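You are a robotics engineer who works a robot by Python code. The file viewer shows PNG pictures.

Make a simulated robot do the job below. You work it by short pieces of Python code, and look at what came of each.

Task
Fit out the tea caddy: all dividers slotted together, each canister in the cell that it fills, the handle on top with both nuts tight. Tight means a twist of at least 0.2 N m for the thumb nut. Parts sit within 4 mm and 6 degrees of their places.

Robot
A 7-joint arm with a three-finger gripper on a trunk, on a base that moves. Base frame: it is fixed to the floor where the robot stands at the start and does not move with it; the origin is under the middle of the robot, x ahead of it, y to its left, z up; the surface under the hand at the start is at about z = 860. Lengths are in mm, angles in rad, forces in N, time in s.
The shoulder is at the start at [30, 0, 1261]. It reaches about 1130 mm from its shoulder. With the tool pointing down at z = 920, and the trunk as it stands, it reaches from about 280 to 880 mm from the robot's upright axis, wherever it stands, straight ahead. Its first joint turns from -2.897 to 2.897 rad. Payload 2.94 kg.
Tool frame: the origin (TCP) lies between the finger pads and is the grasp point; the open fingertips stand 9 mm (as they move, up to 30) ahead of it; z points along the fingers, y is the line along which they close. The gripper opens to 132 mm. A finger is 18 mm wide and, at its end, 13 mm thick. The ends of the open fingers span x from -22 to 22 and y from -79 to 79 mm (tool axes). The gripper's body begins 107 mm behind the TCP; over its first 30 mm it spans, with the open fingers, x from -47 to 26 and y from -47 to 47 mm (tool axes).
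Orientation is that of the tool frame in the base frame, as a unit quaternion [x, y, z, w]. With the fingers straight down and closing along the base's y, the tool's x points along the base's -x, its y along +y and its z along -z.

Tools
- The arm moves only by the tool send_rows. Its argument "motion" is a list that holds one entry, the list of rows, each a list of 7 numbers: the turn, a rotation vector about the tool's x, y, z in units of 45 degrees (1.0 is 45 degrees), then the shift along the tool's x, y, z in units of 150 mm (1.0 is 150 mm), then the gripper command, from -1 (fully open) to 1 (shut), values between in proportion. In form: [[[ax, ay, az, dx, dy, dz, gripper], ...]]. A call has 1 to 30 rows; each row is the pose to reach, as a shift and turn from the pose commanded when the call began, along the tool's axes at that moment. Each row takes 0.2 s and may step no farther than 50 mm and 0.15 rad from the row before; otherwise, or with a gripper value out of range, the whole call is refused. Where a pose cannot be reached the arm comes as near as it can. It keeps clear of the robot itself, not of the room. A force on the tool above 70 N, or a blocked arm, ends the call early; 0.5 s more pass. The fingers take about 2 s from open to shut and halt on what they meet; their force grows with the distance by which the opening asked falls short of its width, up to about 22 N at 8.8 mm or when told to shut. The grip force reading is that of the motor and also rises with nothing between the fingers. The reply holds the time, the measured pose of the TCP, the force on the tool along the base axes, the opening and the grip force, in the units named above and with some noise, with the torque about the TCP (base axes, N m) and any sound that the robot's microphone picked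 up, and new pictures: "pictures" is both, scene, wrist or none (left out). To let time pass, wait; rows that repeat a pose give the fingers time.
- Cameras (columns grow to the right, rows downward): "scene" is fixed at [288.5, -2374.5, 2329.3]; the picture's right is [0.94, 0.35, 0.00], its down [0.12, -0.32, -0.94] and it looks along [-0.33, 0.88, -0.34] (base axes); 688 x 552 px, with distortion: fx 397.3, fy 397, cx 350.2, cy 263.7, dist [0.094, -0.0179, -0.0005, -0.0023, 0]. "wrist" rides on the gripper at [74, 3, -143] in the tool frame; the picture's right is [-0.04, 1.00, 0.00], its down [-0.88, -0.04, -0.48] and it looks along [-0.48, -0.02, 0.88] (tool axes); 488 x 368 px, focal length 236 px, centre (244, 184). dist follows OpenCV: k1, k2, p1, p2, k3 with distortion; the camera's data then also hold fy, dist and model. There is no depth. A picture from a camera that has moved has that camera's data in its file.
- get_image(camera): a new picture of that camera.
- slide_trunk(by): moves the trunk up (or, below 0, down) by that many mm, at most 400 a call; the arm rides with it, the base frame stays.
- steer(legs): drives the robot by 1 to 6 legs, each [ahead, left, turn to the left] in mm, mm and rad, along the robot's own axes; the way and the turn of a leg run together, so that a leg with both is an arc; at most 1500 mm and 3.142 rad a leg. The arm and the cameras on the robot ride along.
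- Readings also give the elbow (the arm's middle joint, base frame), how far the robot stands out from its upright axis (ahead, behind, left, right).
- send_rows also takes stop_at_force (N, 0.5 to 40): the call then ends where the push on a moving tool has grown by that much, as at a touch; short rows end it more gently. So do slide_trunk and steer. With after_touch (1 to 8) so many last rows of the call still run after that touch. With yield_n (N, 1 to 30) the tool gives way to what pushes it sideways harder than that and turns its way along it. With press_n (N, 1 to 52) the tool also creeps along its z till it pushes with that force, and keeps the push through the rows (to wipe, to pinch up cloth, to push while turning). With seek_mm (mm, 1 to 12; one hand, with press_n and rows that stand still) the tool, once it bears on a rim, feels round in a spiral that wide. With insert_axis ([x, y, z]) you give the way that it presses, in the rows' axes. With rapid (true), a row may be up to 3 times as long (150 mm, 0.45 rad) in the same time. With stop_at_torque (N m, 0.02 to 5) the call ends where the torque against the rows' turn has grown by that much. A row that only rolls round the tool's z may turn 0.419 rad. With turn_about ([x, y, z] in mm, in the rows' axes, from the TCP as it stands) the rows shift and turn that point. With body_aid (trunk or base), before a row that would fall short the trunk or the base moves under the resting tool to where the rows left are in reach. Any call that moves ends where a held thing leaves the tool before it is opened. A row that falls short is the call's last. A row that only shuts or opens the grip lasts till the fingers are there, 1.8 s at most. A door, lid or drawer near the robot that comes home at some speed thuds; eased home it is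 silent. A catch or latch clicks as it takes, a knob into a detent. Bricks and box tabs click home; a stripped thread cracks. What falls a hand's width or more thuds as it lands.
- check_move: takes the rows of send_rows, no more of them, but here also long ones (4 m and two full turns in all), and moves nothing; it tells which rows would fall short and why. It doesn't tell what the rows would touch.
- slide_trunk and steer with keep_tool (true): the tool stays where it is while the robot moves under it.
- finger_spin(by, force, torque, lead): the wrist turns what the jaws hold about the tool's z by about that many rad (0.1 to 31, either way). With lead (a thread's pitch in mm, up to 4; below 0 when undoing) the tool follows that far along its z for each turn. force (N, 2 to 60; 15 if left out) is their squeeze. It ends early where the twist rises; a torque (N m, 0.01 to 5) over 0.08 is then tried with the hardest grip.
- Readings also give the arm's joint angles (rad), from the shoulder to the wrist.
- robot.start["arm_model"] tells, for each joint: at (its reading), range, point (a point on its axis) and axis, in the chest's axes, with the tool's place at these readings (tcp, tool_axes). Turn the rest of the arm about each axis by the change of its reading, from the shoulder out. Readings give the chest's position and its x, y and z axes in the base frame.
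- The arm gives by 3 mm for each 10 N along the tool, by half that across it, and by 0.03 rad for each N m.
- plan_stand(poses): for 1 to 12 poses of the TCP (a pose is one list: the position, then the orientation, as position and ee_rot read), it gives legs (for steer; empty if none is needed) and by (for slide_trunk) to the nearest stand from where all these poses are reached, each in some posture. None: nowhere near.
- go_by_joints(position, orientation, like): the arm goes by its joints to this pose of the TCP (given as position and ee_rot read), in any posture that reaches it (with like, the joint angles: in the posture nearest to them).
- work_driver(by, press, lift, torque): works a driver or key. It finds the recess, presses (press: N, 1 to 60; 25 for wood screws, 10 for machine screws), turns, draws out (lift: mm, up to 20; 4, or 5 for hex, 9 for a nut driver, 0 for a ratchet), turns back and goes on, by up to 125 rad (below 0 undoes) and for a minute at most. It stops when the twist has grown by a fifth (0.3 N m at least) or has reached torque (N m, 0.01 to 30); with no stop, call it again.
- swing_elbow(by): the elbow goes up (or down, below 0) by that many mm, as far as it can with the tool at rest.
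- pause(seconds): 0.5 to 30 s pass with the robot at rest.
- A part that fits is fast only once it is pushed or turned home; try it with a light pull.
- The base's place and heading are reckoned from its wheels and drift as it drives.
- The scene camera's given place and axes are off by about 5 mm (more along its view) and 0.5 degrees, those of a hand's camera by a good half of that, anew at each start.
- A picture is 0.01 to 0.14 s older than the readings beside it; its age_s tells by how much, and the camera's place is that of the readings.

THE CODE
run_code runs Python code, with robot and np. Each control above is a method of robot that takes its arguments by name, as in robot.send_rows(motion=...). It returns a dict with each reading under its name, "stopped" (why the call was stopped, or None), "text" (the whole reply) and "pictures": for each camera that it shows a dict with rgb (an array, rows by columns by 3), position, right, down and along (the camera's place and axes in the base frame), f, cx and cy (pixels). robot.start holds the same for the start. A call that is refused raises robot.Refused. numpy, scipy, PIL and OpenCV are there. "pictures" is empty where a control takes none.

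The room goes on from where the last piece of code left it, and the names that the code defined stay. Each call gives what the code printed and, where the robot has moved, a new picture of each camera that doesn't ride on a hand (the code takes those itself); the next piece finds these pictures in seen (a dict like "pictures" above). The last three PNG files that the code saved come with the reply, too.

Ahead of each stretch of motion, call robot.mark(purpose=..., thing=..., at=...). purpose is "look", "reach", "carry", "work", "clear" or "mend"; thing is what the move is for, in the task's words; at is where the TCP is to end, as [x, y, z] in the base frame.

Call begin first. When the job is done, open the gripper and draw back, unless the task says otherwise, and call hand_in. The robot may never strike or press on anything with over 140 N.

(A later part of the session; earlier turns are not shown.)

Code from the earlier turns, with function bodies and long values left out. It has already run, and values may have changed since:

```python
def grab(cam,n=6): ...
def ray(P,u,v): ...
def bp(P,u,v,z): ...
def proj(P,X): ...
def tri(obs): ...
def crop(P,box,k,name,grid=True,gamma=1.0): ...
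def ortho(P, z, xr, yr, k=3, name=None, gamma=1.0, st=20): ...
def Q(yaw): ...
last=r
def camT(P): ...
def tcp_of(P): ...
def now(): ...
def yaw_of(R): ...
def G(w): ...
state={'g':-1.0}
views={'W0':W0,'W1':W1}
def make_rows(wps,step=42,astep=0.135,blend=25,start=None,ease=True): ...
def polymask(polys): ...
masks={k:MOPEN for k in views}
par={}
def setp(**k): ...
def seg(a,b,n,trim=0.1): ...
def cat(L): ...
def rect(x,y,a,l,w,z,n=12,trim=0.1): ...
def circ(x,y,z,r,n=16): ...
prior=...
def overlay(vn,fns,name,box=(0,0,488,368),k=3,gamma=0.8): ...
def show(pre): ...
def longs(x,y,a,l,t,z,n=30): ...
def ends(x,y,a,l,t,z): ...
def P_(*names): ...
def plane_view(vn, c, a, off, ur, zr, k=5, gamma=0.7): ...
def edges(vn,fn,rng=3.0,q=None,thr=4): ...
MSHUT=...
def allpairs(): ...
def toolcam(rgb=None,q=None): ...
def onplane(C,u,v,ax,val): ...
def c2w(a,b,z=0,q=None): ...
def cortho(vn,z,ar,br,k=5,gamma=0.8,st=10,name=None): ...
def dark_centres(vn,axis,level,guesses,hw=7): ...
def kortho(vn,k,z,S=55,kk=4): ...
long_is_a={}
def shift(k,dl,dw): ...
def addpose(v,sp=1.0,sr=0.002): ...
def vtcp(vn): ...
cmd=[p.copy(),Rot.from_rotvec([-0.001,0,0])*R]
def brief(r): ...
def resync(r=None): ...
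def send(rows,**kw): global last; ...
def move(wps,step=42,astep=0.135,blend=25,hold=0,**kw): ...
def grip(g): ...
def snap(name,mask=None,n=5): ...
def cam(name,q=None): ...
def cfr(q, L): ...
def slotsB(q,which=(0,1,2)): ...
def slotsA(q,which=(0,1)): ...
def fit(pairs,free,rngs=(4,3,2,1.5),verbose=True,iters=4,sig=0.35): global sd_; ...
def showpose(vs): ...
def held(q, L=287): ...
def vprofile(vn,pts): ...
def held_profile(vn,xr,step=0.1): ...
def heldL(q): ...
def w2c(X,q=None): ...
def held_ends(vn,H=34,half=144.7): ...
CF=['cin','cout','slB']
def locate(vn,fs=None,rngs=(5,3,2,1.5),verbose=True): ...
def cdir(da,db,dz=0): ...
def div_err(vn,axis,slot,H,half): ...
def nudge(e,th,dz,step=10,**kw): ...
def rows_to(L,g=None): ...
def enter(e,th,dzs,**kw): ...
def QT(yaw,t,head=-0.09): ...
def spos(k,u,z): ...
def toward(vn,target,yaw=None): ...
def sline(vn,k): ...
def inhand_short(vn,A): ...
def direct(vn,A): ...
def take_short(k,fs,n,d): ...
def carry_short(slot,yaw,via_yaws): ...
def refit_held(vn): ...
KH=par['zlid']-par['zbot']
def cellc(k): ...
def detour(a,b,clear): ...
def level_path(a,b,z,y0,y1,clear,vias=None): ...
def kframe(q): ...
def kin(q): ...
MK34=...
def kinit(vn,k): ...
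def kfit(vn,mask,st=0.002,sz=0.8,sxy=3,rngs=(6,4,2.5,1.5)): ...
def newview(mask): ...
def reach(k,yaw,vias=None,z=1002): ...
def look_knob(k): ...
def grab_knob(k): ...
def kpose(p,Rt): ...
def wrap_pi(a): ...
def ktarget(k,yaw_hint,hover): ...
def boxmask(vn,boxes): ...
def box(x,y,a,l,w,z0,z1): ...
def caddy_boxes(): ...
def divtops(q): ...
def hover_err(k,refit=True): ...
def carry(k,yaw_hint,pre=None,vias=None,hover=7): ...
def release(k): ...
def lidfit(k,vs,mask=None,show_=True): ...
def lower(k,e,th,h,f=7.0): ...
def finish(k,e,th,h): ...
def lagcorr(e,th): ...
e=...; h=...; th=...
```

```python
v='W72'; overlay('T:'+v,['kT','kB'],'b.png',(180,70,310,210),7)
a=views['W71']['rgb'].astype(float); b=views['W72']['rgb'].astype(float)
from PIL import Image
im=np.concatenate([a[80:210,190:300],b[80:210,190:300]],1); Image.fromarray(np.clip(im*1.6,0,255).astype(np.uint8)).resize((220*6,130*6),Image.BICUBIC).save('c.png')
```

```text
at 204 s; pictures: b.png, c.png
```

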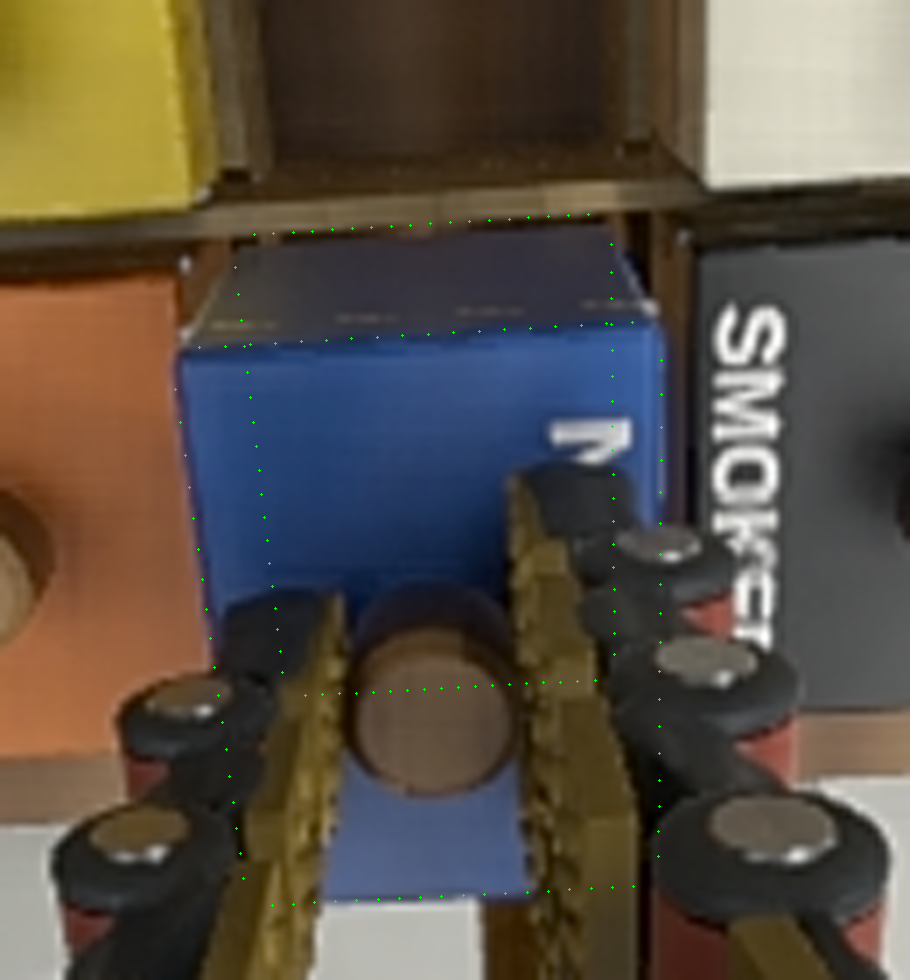

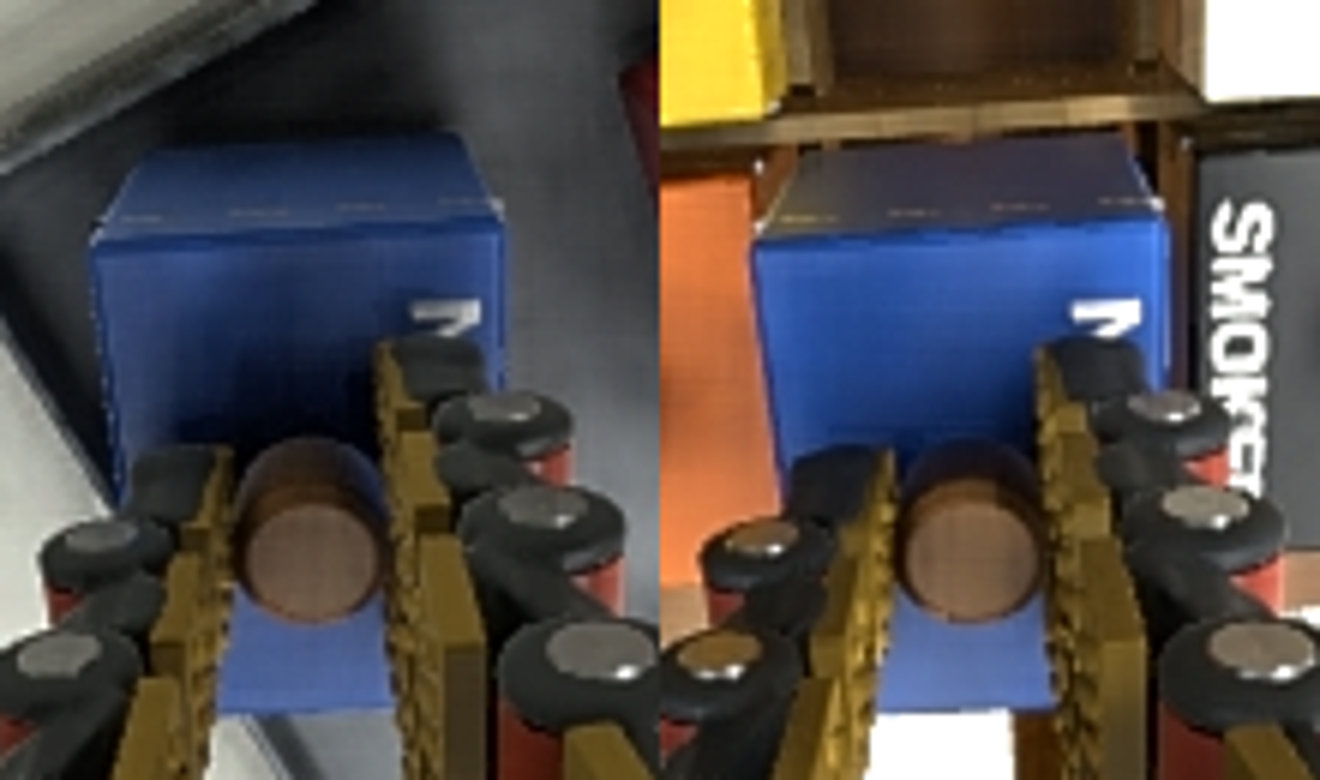

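```python
setp(k_x=0.7,k_y=0.8,k_z=32.7,k_a=-0.008,kx_a=0.002,ky_a=0.005)
e,th,h=hover_err('blue',refit=False)
_kfit=kfit
def hover_err(k,refit=True):
    v=newview(MSHUT)
    if refit: _kfit(v,MSHUT,st=0.0015,sz=0.25,sxy=1.0,rngs=(3,2,1.2))
    p,Rt=vtcp(v); Rk,c=kframe(par); hb=np.concatenate([rect(0,0,0,par['k_l'],par['k_w'],z,2,0)[0] for z in(0,KH)])
    masks[v]=MSHUT|boxmask(v,caddy_boxes()+[p+Rt.apply(Rk.apply(hb)+c)])
    locate(v,['cin','cout','slA'],rngs=(4,3,2,1.5))
    bot,ang,dn=kpose(*vtcp(v)); w=w2c(bot)[0]; e=np.array(cellc(k))-w[:2]; th=wrap_pi(par['c_a']+(0 if long_is_a[k] else np.pi/2)-ang)
    print(k,'need da,db',e.round(2),'dyaw %.3f'%th,'bottom over rim %.1f'%w[2],'lean',dn[:2].round(3))
    Rk,c=kframe(par); p,Rt=vtcp(v)
    overlay(v,['cin','cout','dtop',p+Rt.apply(np.concatenate([f[0] for f in kin(par)]))],'a.png')
    overlay('T:'+v,['kT','kB'],'b.png',(160,60,330,220),5)
    return e,th,w[2]
if finish('blue',e,th,h): v=reach('red',-1.673)
```

```text
n 18 median abs res px 0.126 frac>0.7 0.0
W73 [ 0.4 -0.3  0. ] [-0.      0.0001  0.0003]
blue need da,db [ 2.47 -0.88] dyaw 0.009 bottom over rim 10.4 lean [-0.     0.003]
lag [ 1.9 -1.9] 0.009
t 206.8 tcp [ 596.  -658.9  967.6] -cmd [-1.   1.5 -0. ] yaw -1.6806 zax [ 0.0006 -0.0002] rot-cmd [-0.0002 -0.0006 -0.006 ] F [-0.2, 0.1, -0.9] T [0.02, -0.04, -0.01] w 19.2 gf 22.5 stopped None
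left to floor 0.7 None
t 207.6 tcp [ 596.4 -659.   968.6] -cmd [-0.7  1.4  1. ] yaw -1.6806 zax [-0.0006 -0.0001] rot-cmd [-0.0002  0.0006 -0.006 ] F [-0.6, 0.2, 0.5] T [-0.03, -0.05, 0.01] w 34.4 gf 0.1 stopped None
    ['mean force: [0.15, 0.06, -0.53]']
t 211.9 tcp [687.7  -4.7 959.6] -cmd [3.7 2.6 0.4] yaw -1.6799 zax [-0.0038 -0.0016] rot-cmd [-0.0016  0.0038 -0.0069] F [-0.5, 0.4, -1.1] T [-0.02, -0.04, 0.0] w 34.4 gf 0.1 stopped None
expected -2.2 -2.2 33.6 1.615
in tool: x 0.6 y -2.9 z 33.9 a 1.609 tilt -0.004 0.002 | n 36 res 0.34 out 0.14
at 212 s; pictures: scene, a.png
```

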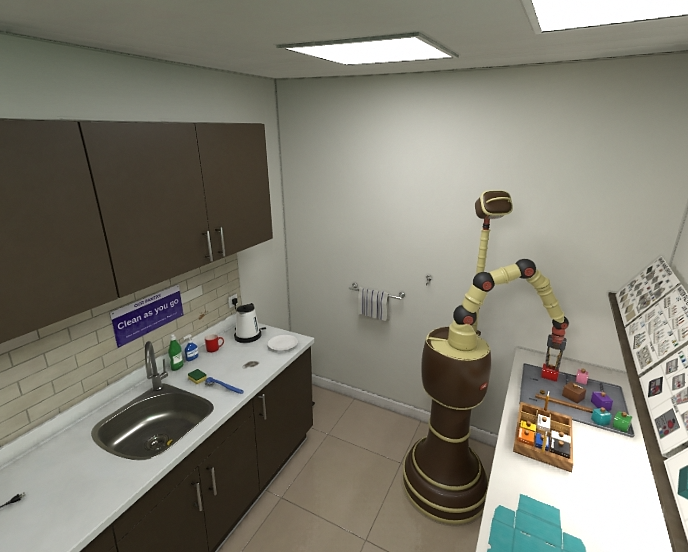

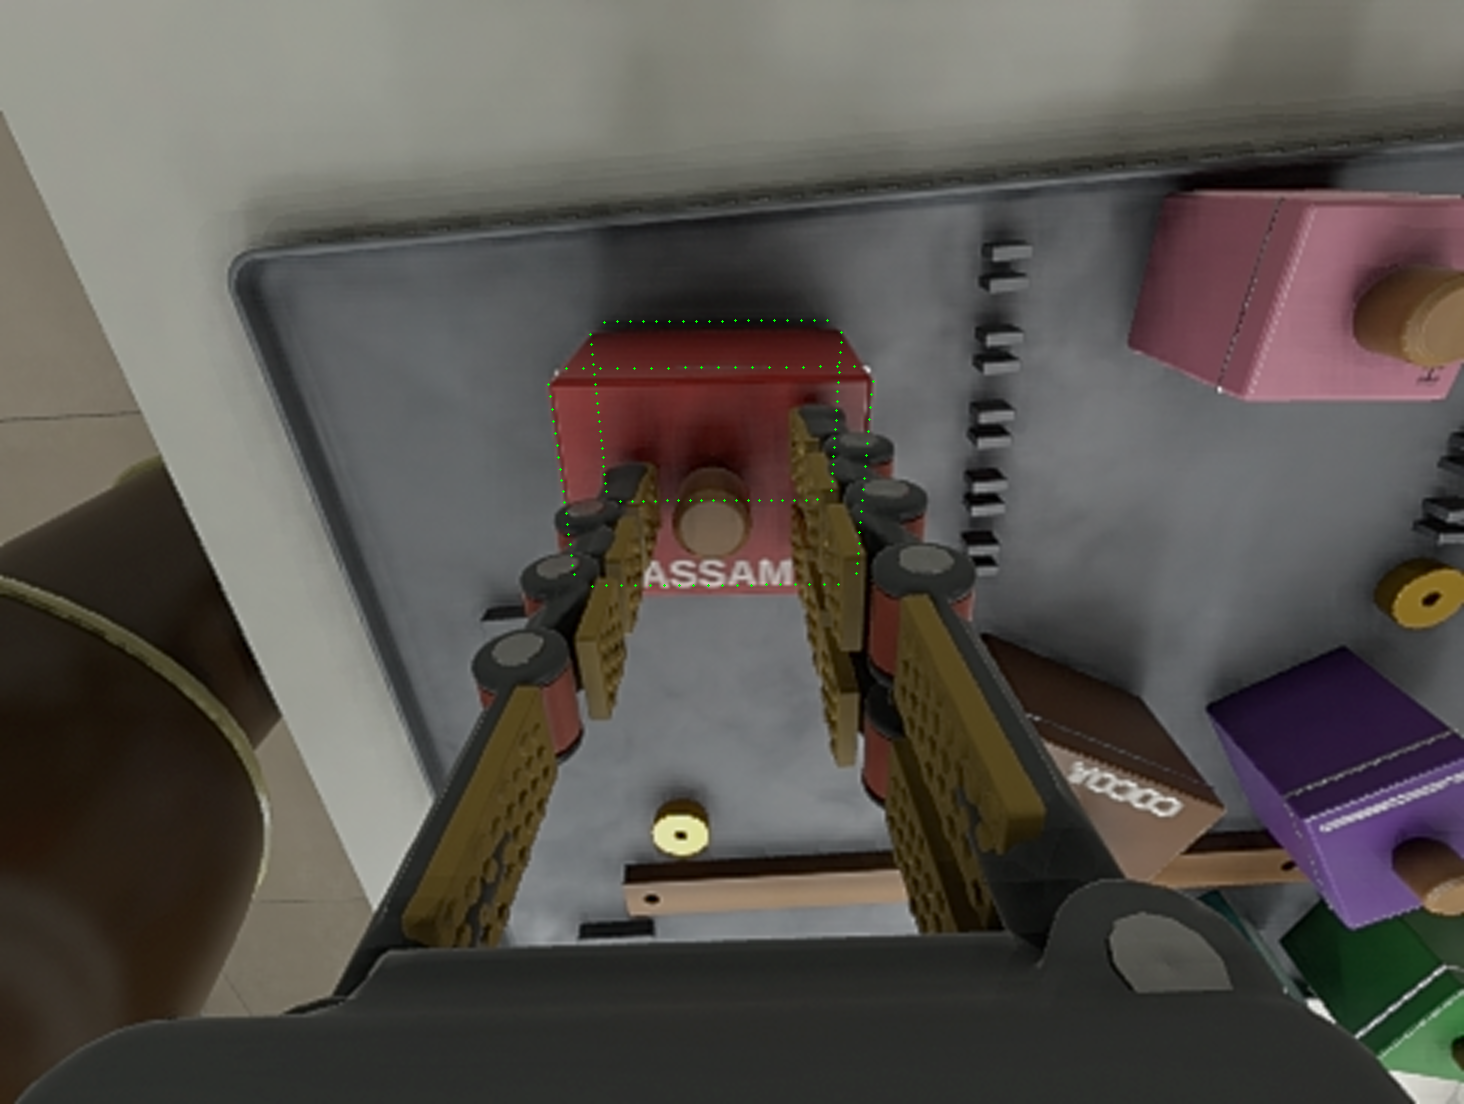

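```python
def look_knob(k,v=None):
    v=v or newview(MK34); kinit(v,k); print('expected %.1f %.1f %.1f %.3f'%(par['k_x'],par['k_y'],par['k_z'],par['k_a'])); kfit(v,MK34,sxy=1.5,rngs=(3,2,1.5)); overlay('T:'+v,['kT','kB'],'a.png'); return v
look_knob('red','W74')
if par['k_x']<-1.5:
    v=grab_knob('red')
```

```text
expected -2.2 -2.2 33.6 1.615
in tool: x -2.4 y -3.0 z 33.8 a 1.607 tilt -0.004 0.002 | n 36 res 0.16 out 0.00
shift [-2.4 -3.4  0. ]
t 214.4 tcp [682.1  -7.3 959. ] -cmd [ 1.8  2.  -0.2] yaw -1.6825 zax [-0.005  -0.0019] rot-cmd [-0.0019  0.005  -0.0095] F [0.2, 0.4, 0.2] T [-0.01, 0.02, 0.02] w 19.3 gf 21.2 stopped None
    ['mean force: [-0.11, 0.36, 0.17]']
in tool: x -0.4 y 0.1 z 35.5 a 1.605 tilt -0.004 0.002 | n 39 res 0.18 out 0.10
at 214 s; pictures: scene, a.png, b.png
```

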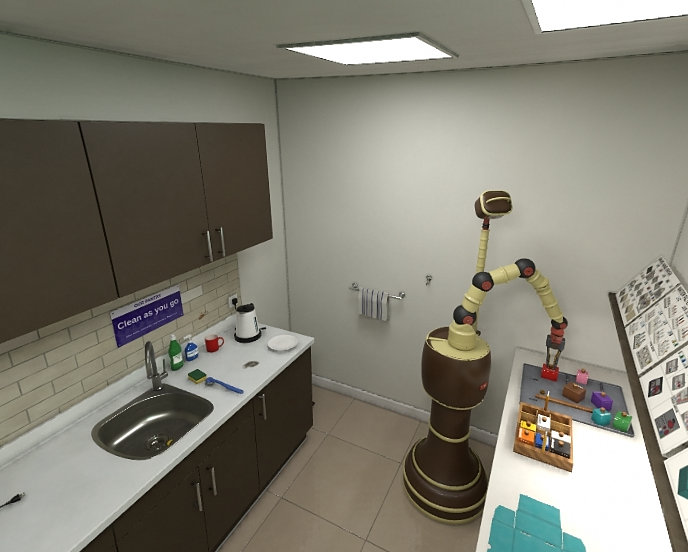

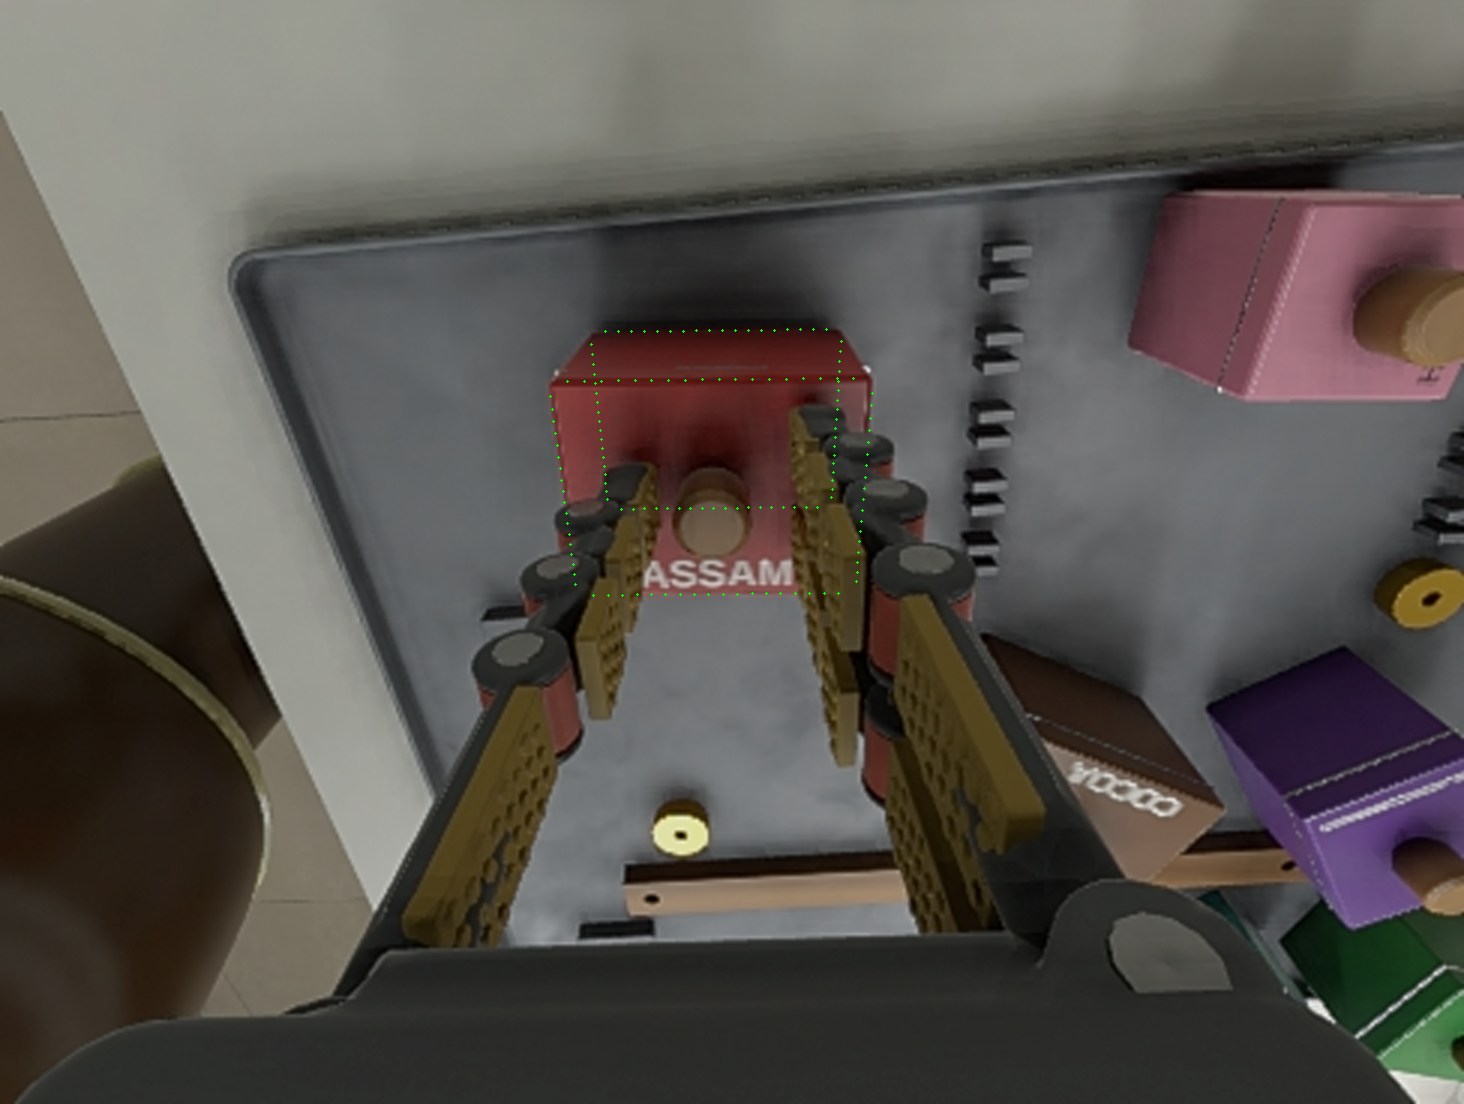

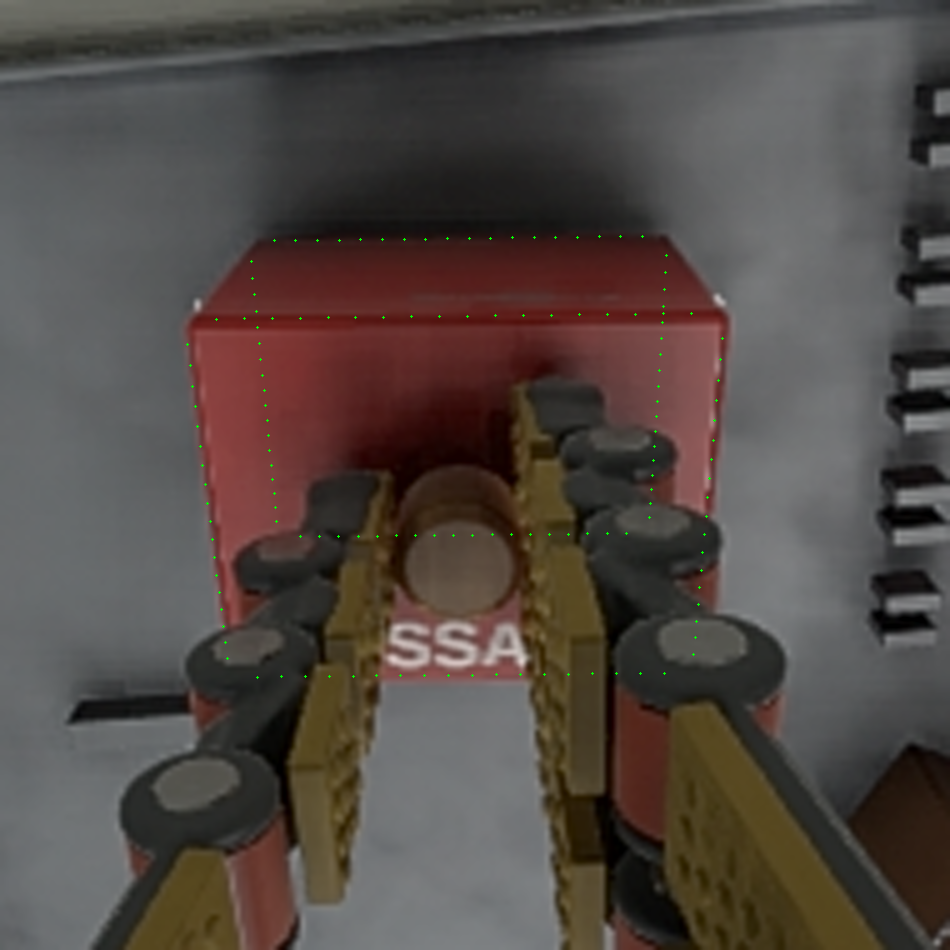

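```python
def grab_knob(k):
    dx,dy=par['k_x']-0.0,par['k_y']-0.45
    d=np.array([dx if abs(dx)>1.3 else 0,dy if abs(dy)>2.5 else 0,np.clip(par['k_z']-33,-3,3) if abs(par['k_z']-33)>2 else 0])
    if np.any(d):
        print('shift',d.round(1)); send([[0,0,0,*map(float,d/150),state['g']]]+[[0,0,0,*map(float,d/150),1.0]]*4)
    else: grip(1)
    par['k_x']-=d[0]; par['k_z']-=d[2]; par['k_y']=0.45
    v=newview(MSHUT); kfit(v,MSHUT,st=0.003,sz=0.3,sxy=2,rngs=(3,2,1.5)); overlay('T:'+v,['kT','kB'],'c.png',(150,60,340,250),4); return v
setp(k_z=33.4,k_x=0.3); kfit('W75',MSHUT,st=0.003,sz=0.3,sxy=2,rngs=(2,1.5,1.2))
e,th,h=carry('red',-0.05)
```

```text
in tool: x -0.1 y 0.6 z 33.5 a 1.609 tilt -0.004 0.002 | n 39 res 0.12 out 0.03
t 218.9 tcp [ 546.6 -517.7 1017.7] -cmd [0.3 0.3 1. ] yaw -0.0722 zax [-0.0013 -0.0018] rot-cmd [-0.0018  0.0013 -0.0072] F [-0.2, -0.8, -1.2] T [0.03, 0.02, -0.02] w 19.3 gf 22.1 stopped None
in tool: x 0.0 y 0.7 z 33.5 a 1.603 tilt -0.004 0.002 | n 37 res 0.15 out 0.03
n 130 median abs res px 0.132 frac>0.7 0.02
W76 [-0.3  0.6 -0.2] [ 0.0002 -0.0009 -0.001 ]
red need da,db [ 0.14 -0.08] dyaw 0.002 bottom over rim 11.5 lean [-0.002  0.003]
at 219 s; pictures: scene, a.png, b.png
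```

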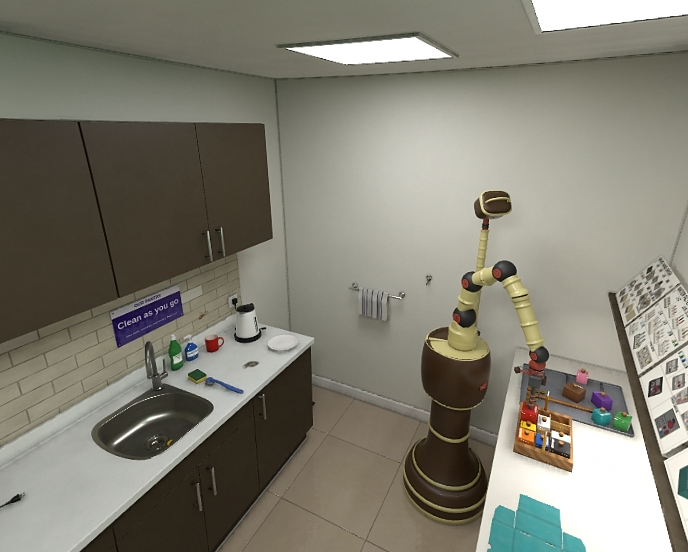

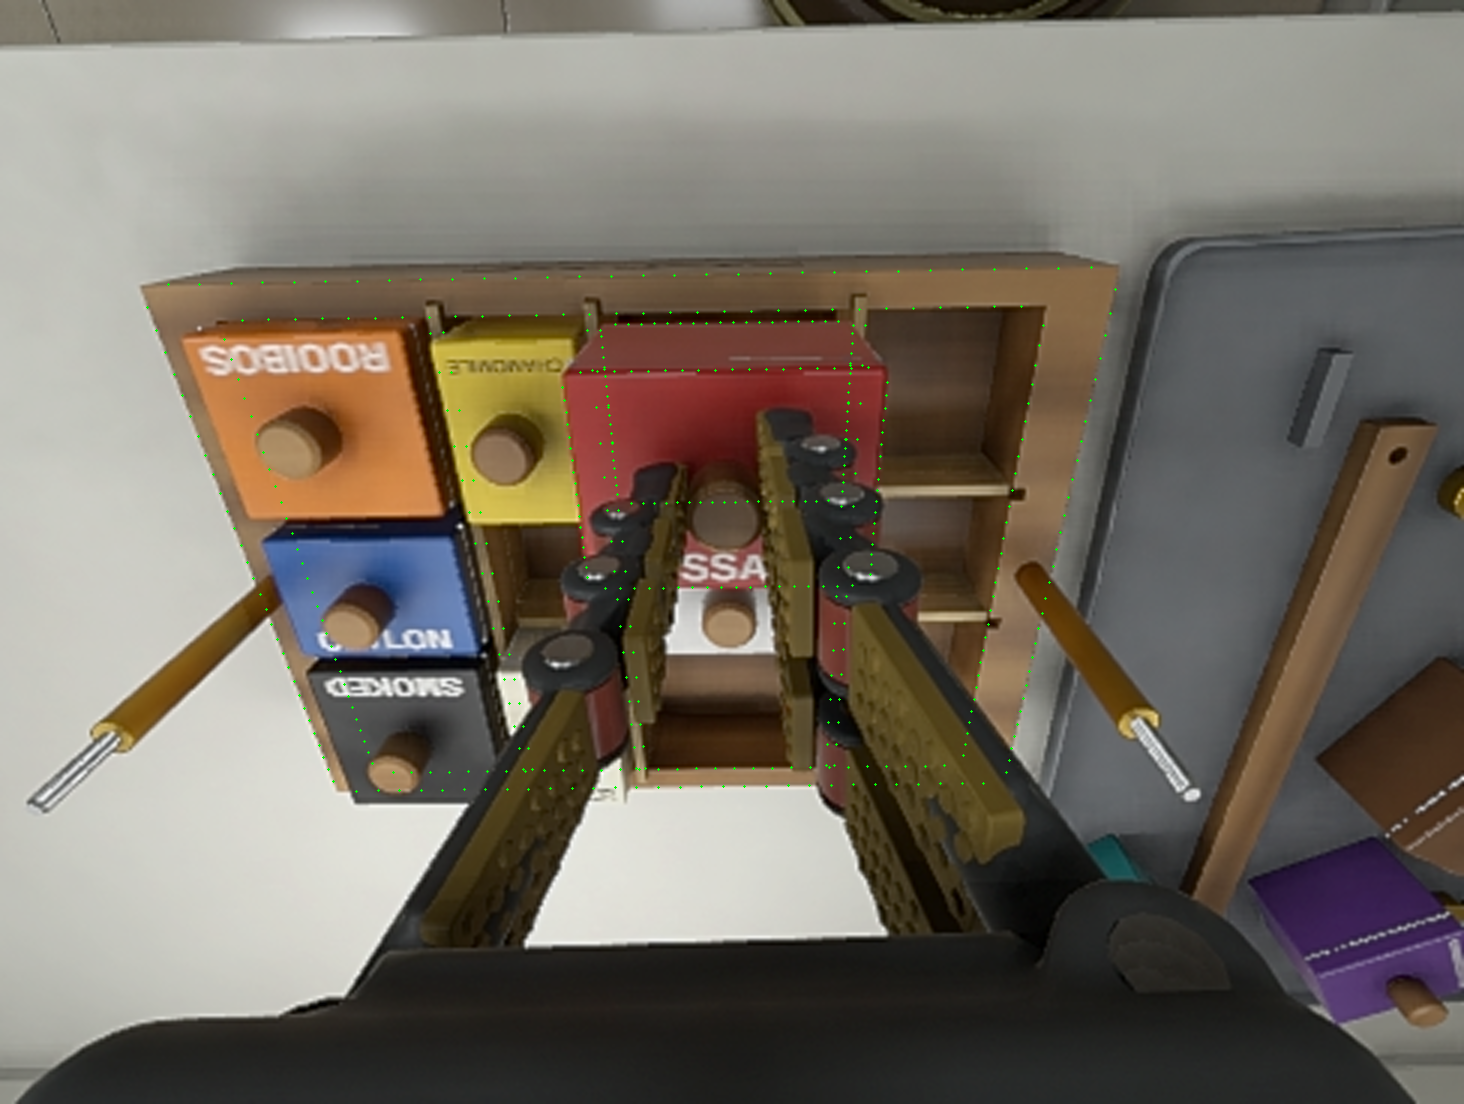

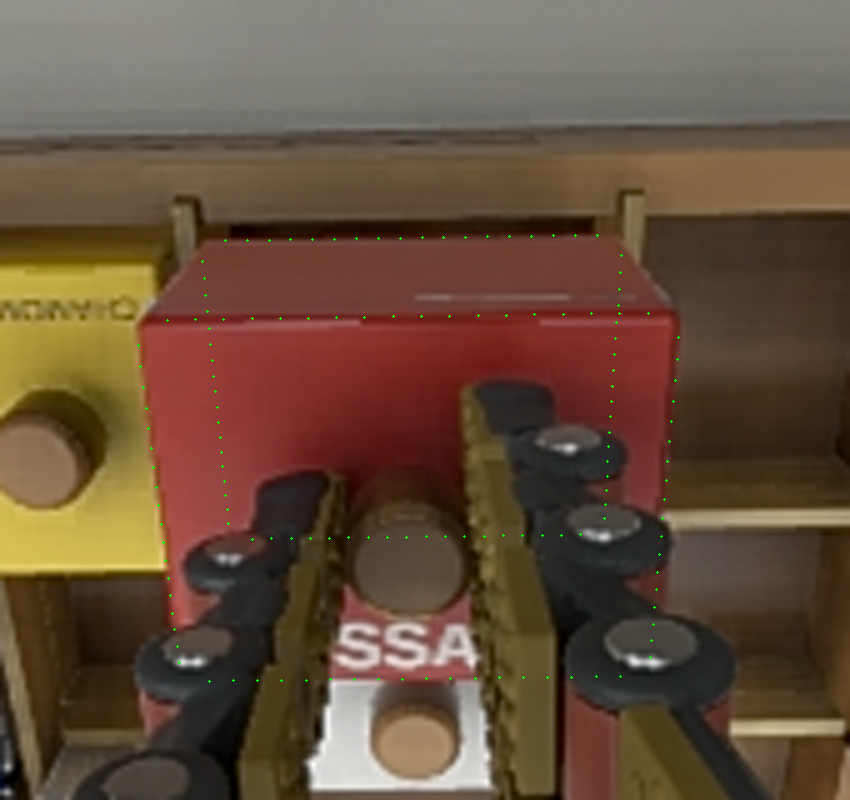

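```python
state['tb']=np.array([0.5,0.5,0])
if finish('red',e,th,h): v=reach('brown',-0.07)
```

```text
lag [-0.2 -0.6] 0.008
t 221.6 tcp [ 547.9 -516.   967.6] -cmd [1.4 1.9 0.4] yaw -0.0729 zax [-0.0005 -0.0031] rot-cmd [-0.0031  0.0005 -0.0088] F [0.3, -0.4, -1.4] T [-0.02, 0.01, -0.02] w 19.3 gf 21.8 stopped None
left to floor 1.0 None
t 222.3 tcp [ 548.2 -516.   967.6] -cmd [1.6 1.9 0.3] yaw -0.0646 zax [-0.0039 -0.0017] rot-cmd [-0.0017  0.0039 -0.0005] F [-0.4, -0.1, -0.3] T [-0.02, 0.02, 0.0] w 34.5 gf 0.1 stopped None
    ['mean force: [0.2, -0.14, -0.59]']
t 225.6 tcp [ 789.  -163.9  958.6] -cmd [ 1.9  0.  -0.6] yaw -0.0727 zax [-0.0031 -0.0039] rot-cmd [-0.0039  0.0031 -0.0027] F [-0.1, 0.3, 0.0] T [-0.04, -0.02, -0.01] w 34.5 gf 0.1 stopped None
expected 1.7 1.5 33.4 -2.622
in tool: x 0.5 y 0.4 z 33.7 a -2.636 tilt -0.004 -0.003 | n 40 res 0.38 out 0.35
at 226 s; pictures: scene, a.png
```

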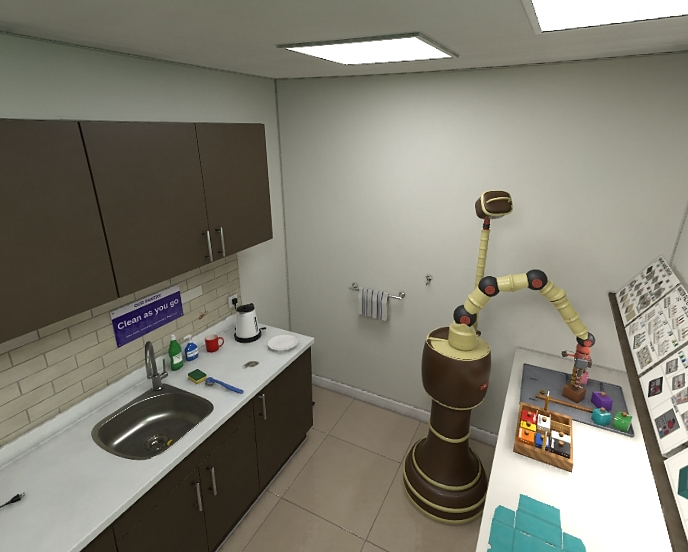

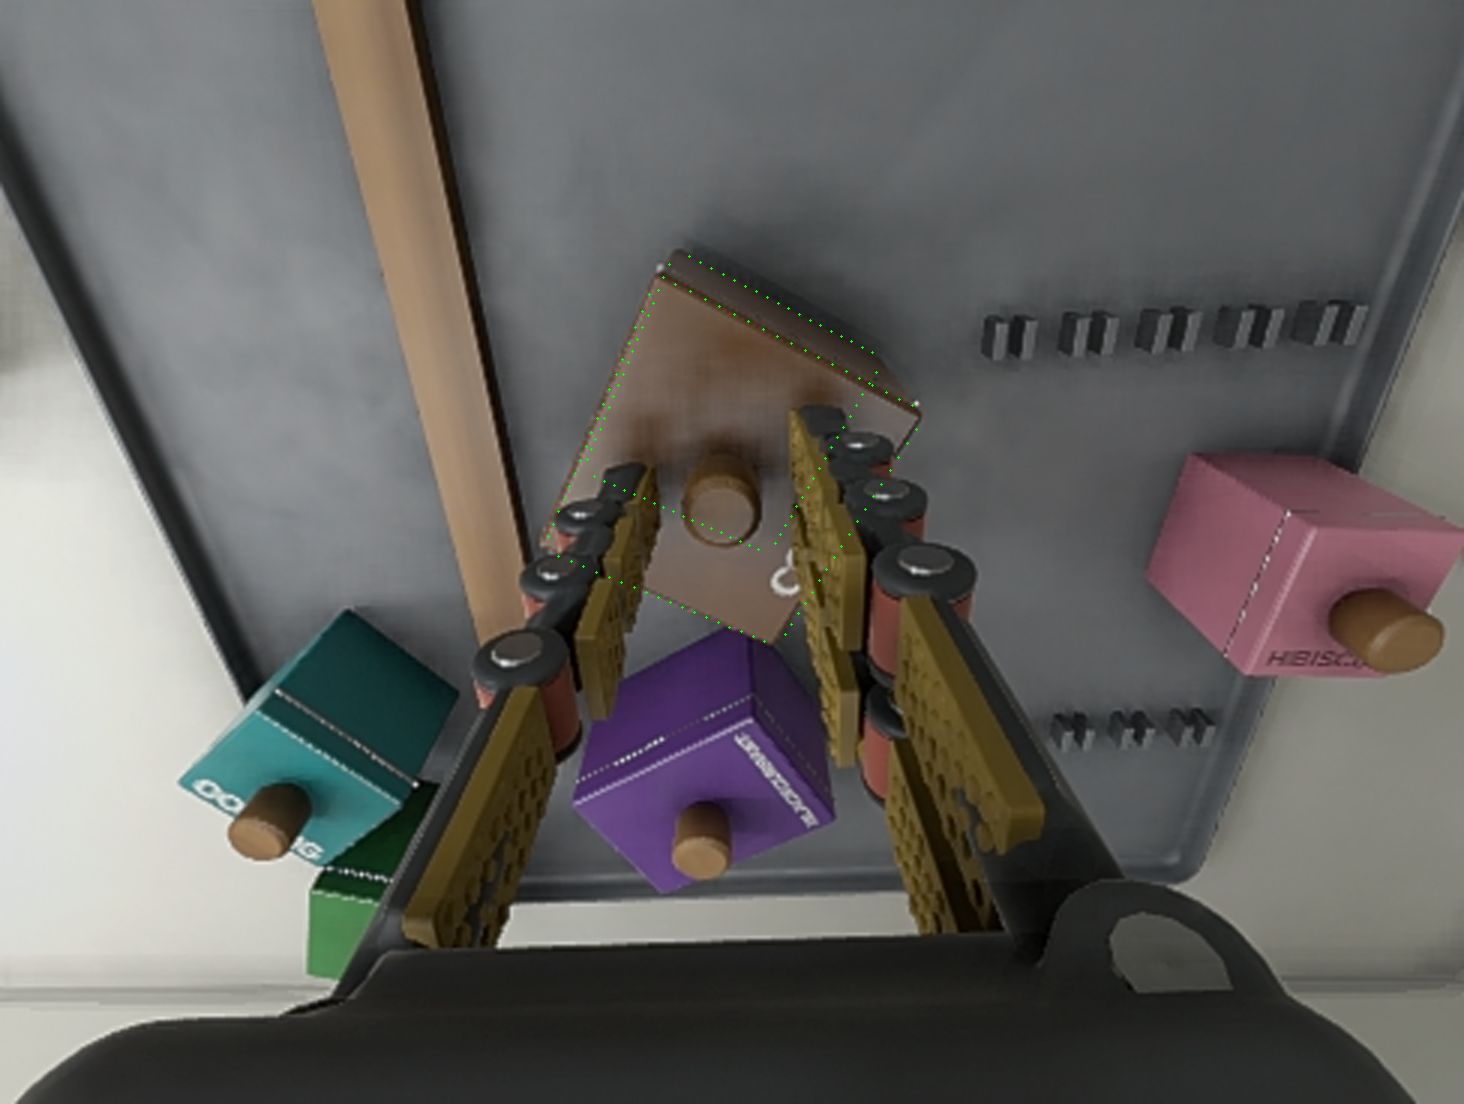

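```python
v=grab_knob('brown')
if 17<last['gripper_width']<22:
    e,th,h=carry('brown',-1.15)
```

```text
t 227.4 tcp [ 789.9 -163.5  958.7] -cmd [ 2.8  0.4 -0.5] yaw -0.0737 zax [-0.0021 -0.0024] rot-cmd [-0.0024  0.0021 -0.0037] F [1.3, 0.4, 0.2] T [-0.01, 0.05, 0.03] w 18.7 gf 22.0 stopped None
    ['mean force: [-0.12, -0.15, 0.11]']
in tool: x 1.1 y 0.9 z 33.9 a -2.629 tilt -0.003 -0.003 | n 46 res 0.24 out 0.11
t 230.7 tcp [ 682.2 -529.2 1017.7] -cmd [1.  3.3 0.6] yaw -1.1672 zax [-0.0024 -0.0057] rot-cmd [-0.0057  0.0024 -0.0065] F [0.3, -0.3, -1.4] T [0.02, -0.02, -0.02] w 18.7 gf 22.1 stopped None
in tool: x 2.7 y 1.8 z 33.9 a -2.630 tilt -0.003 -0.003 | n 41 res 0.09 out 0.12
n 33 median abs res px 0.038 frac>0.7 0.0
W79 [ 0.2 -0.8 -1.9] [-0.0001  0.0001 -0.0003]
brown need da,db [-0.52 -2.62] dyaw 0.006 bottom over rim 9.7 lean [ 0.002 -0.007]
at 231 s; pictures: scene, c.png, a.png, b.png
```

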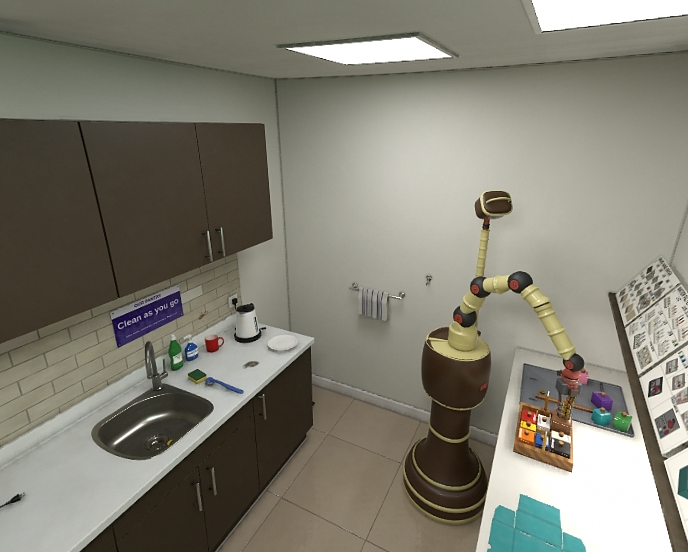

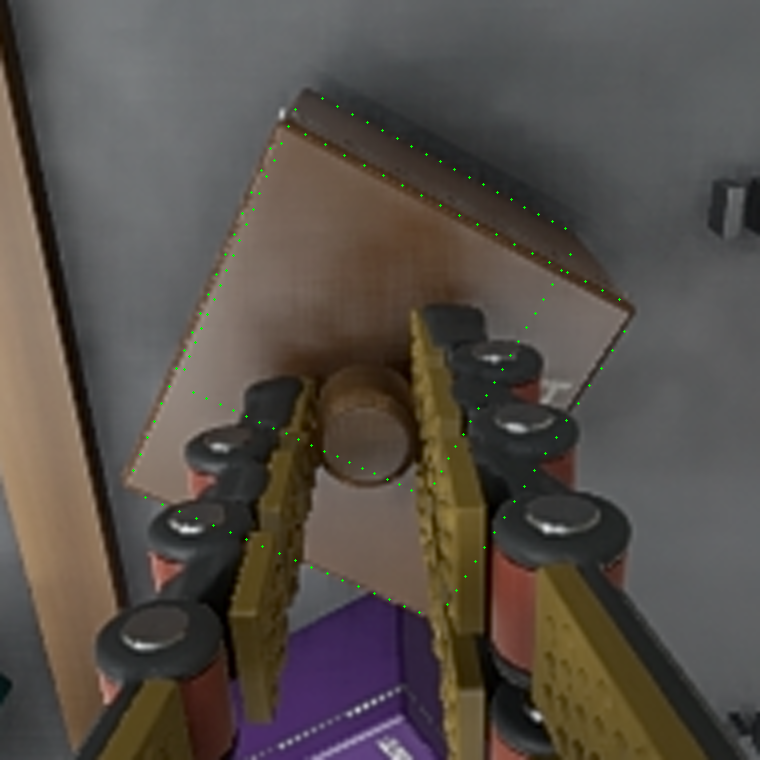

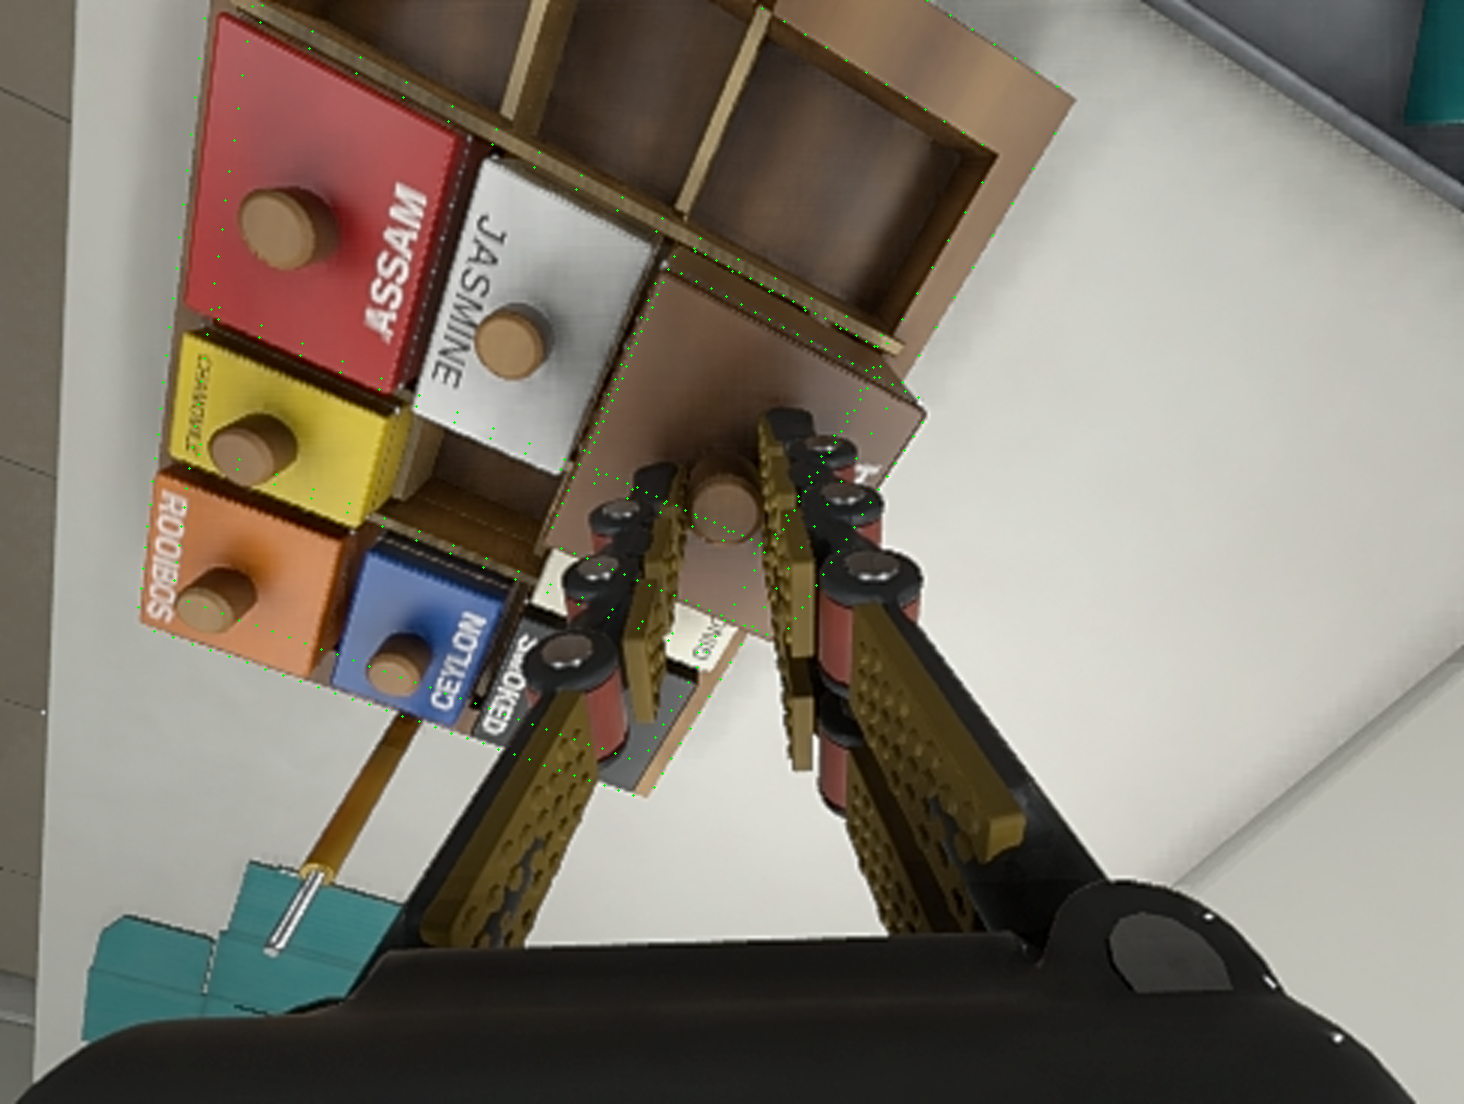

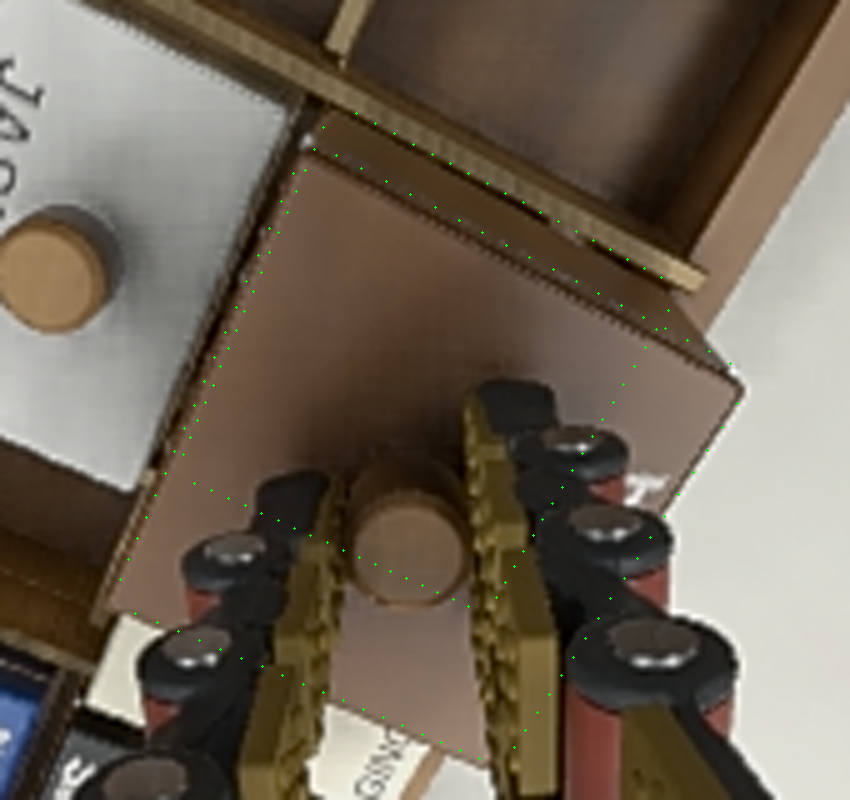

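```python
def locate(vn,fs=None,rngs=(5,3,2,1.5),verbose=True):
    ks=addpose(vn,2.0,0.0012); prior[ks[2]]=(0.0,0.35)
    fit([(vn,f) for f in (fs or CF)],ks,rngs=rngs,verbose=verbose)
    if verbose: showpose([vn])
setp(k_x=1.1,k_y=0.7,k_z=33.6,k_a=-2.629,kx_a=-0.003,ky_a=-0.003)
e,th,h=hover_err('brown',refit=False)
```

```text
n 34 median abs res px 0.075 frac>0.7 0.0
W80 [-0.3 -1.1 -0.1] [-0.0002  0.0002 -0.0004]
brown need da,db [ 0.25 -0.31] dyaw 0.007 bottom over rim 11.8 lean [ 0.001 -0.007]
at 231 s; pictures: a.png, b.png
```

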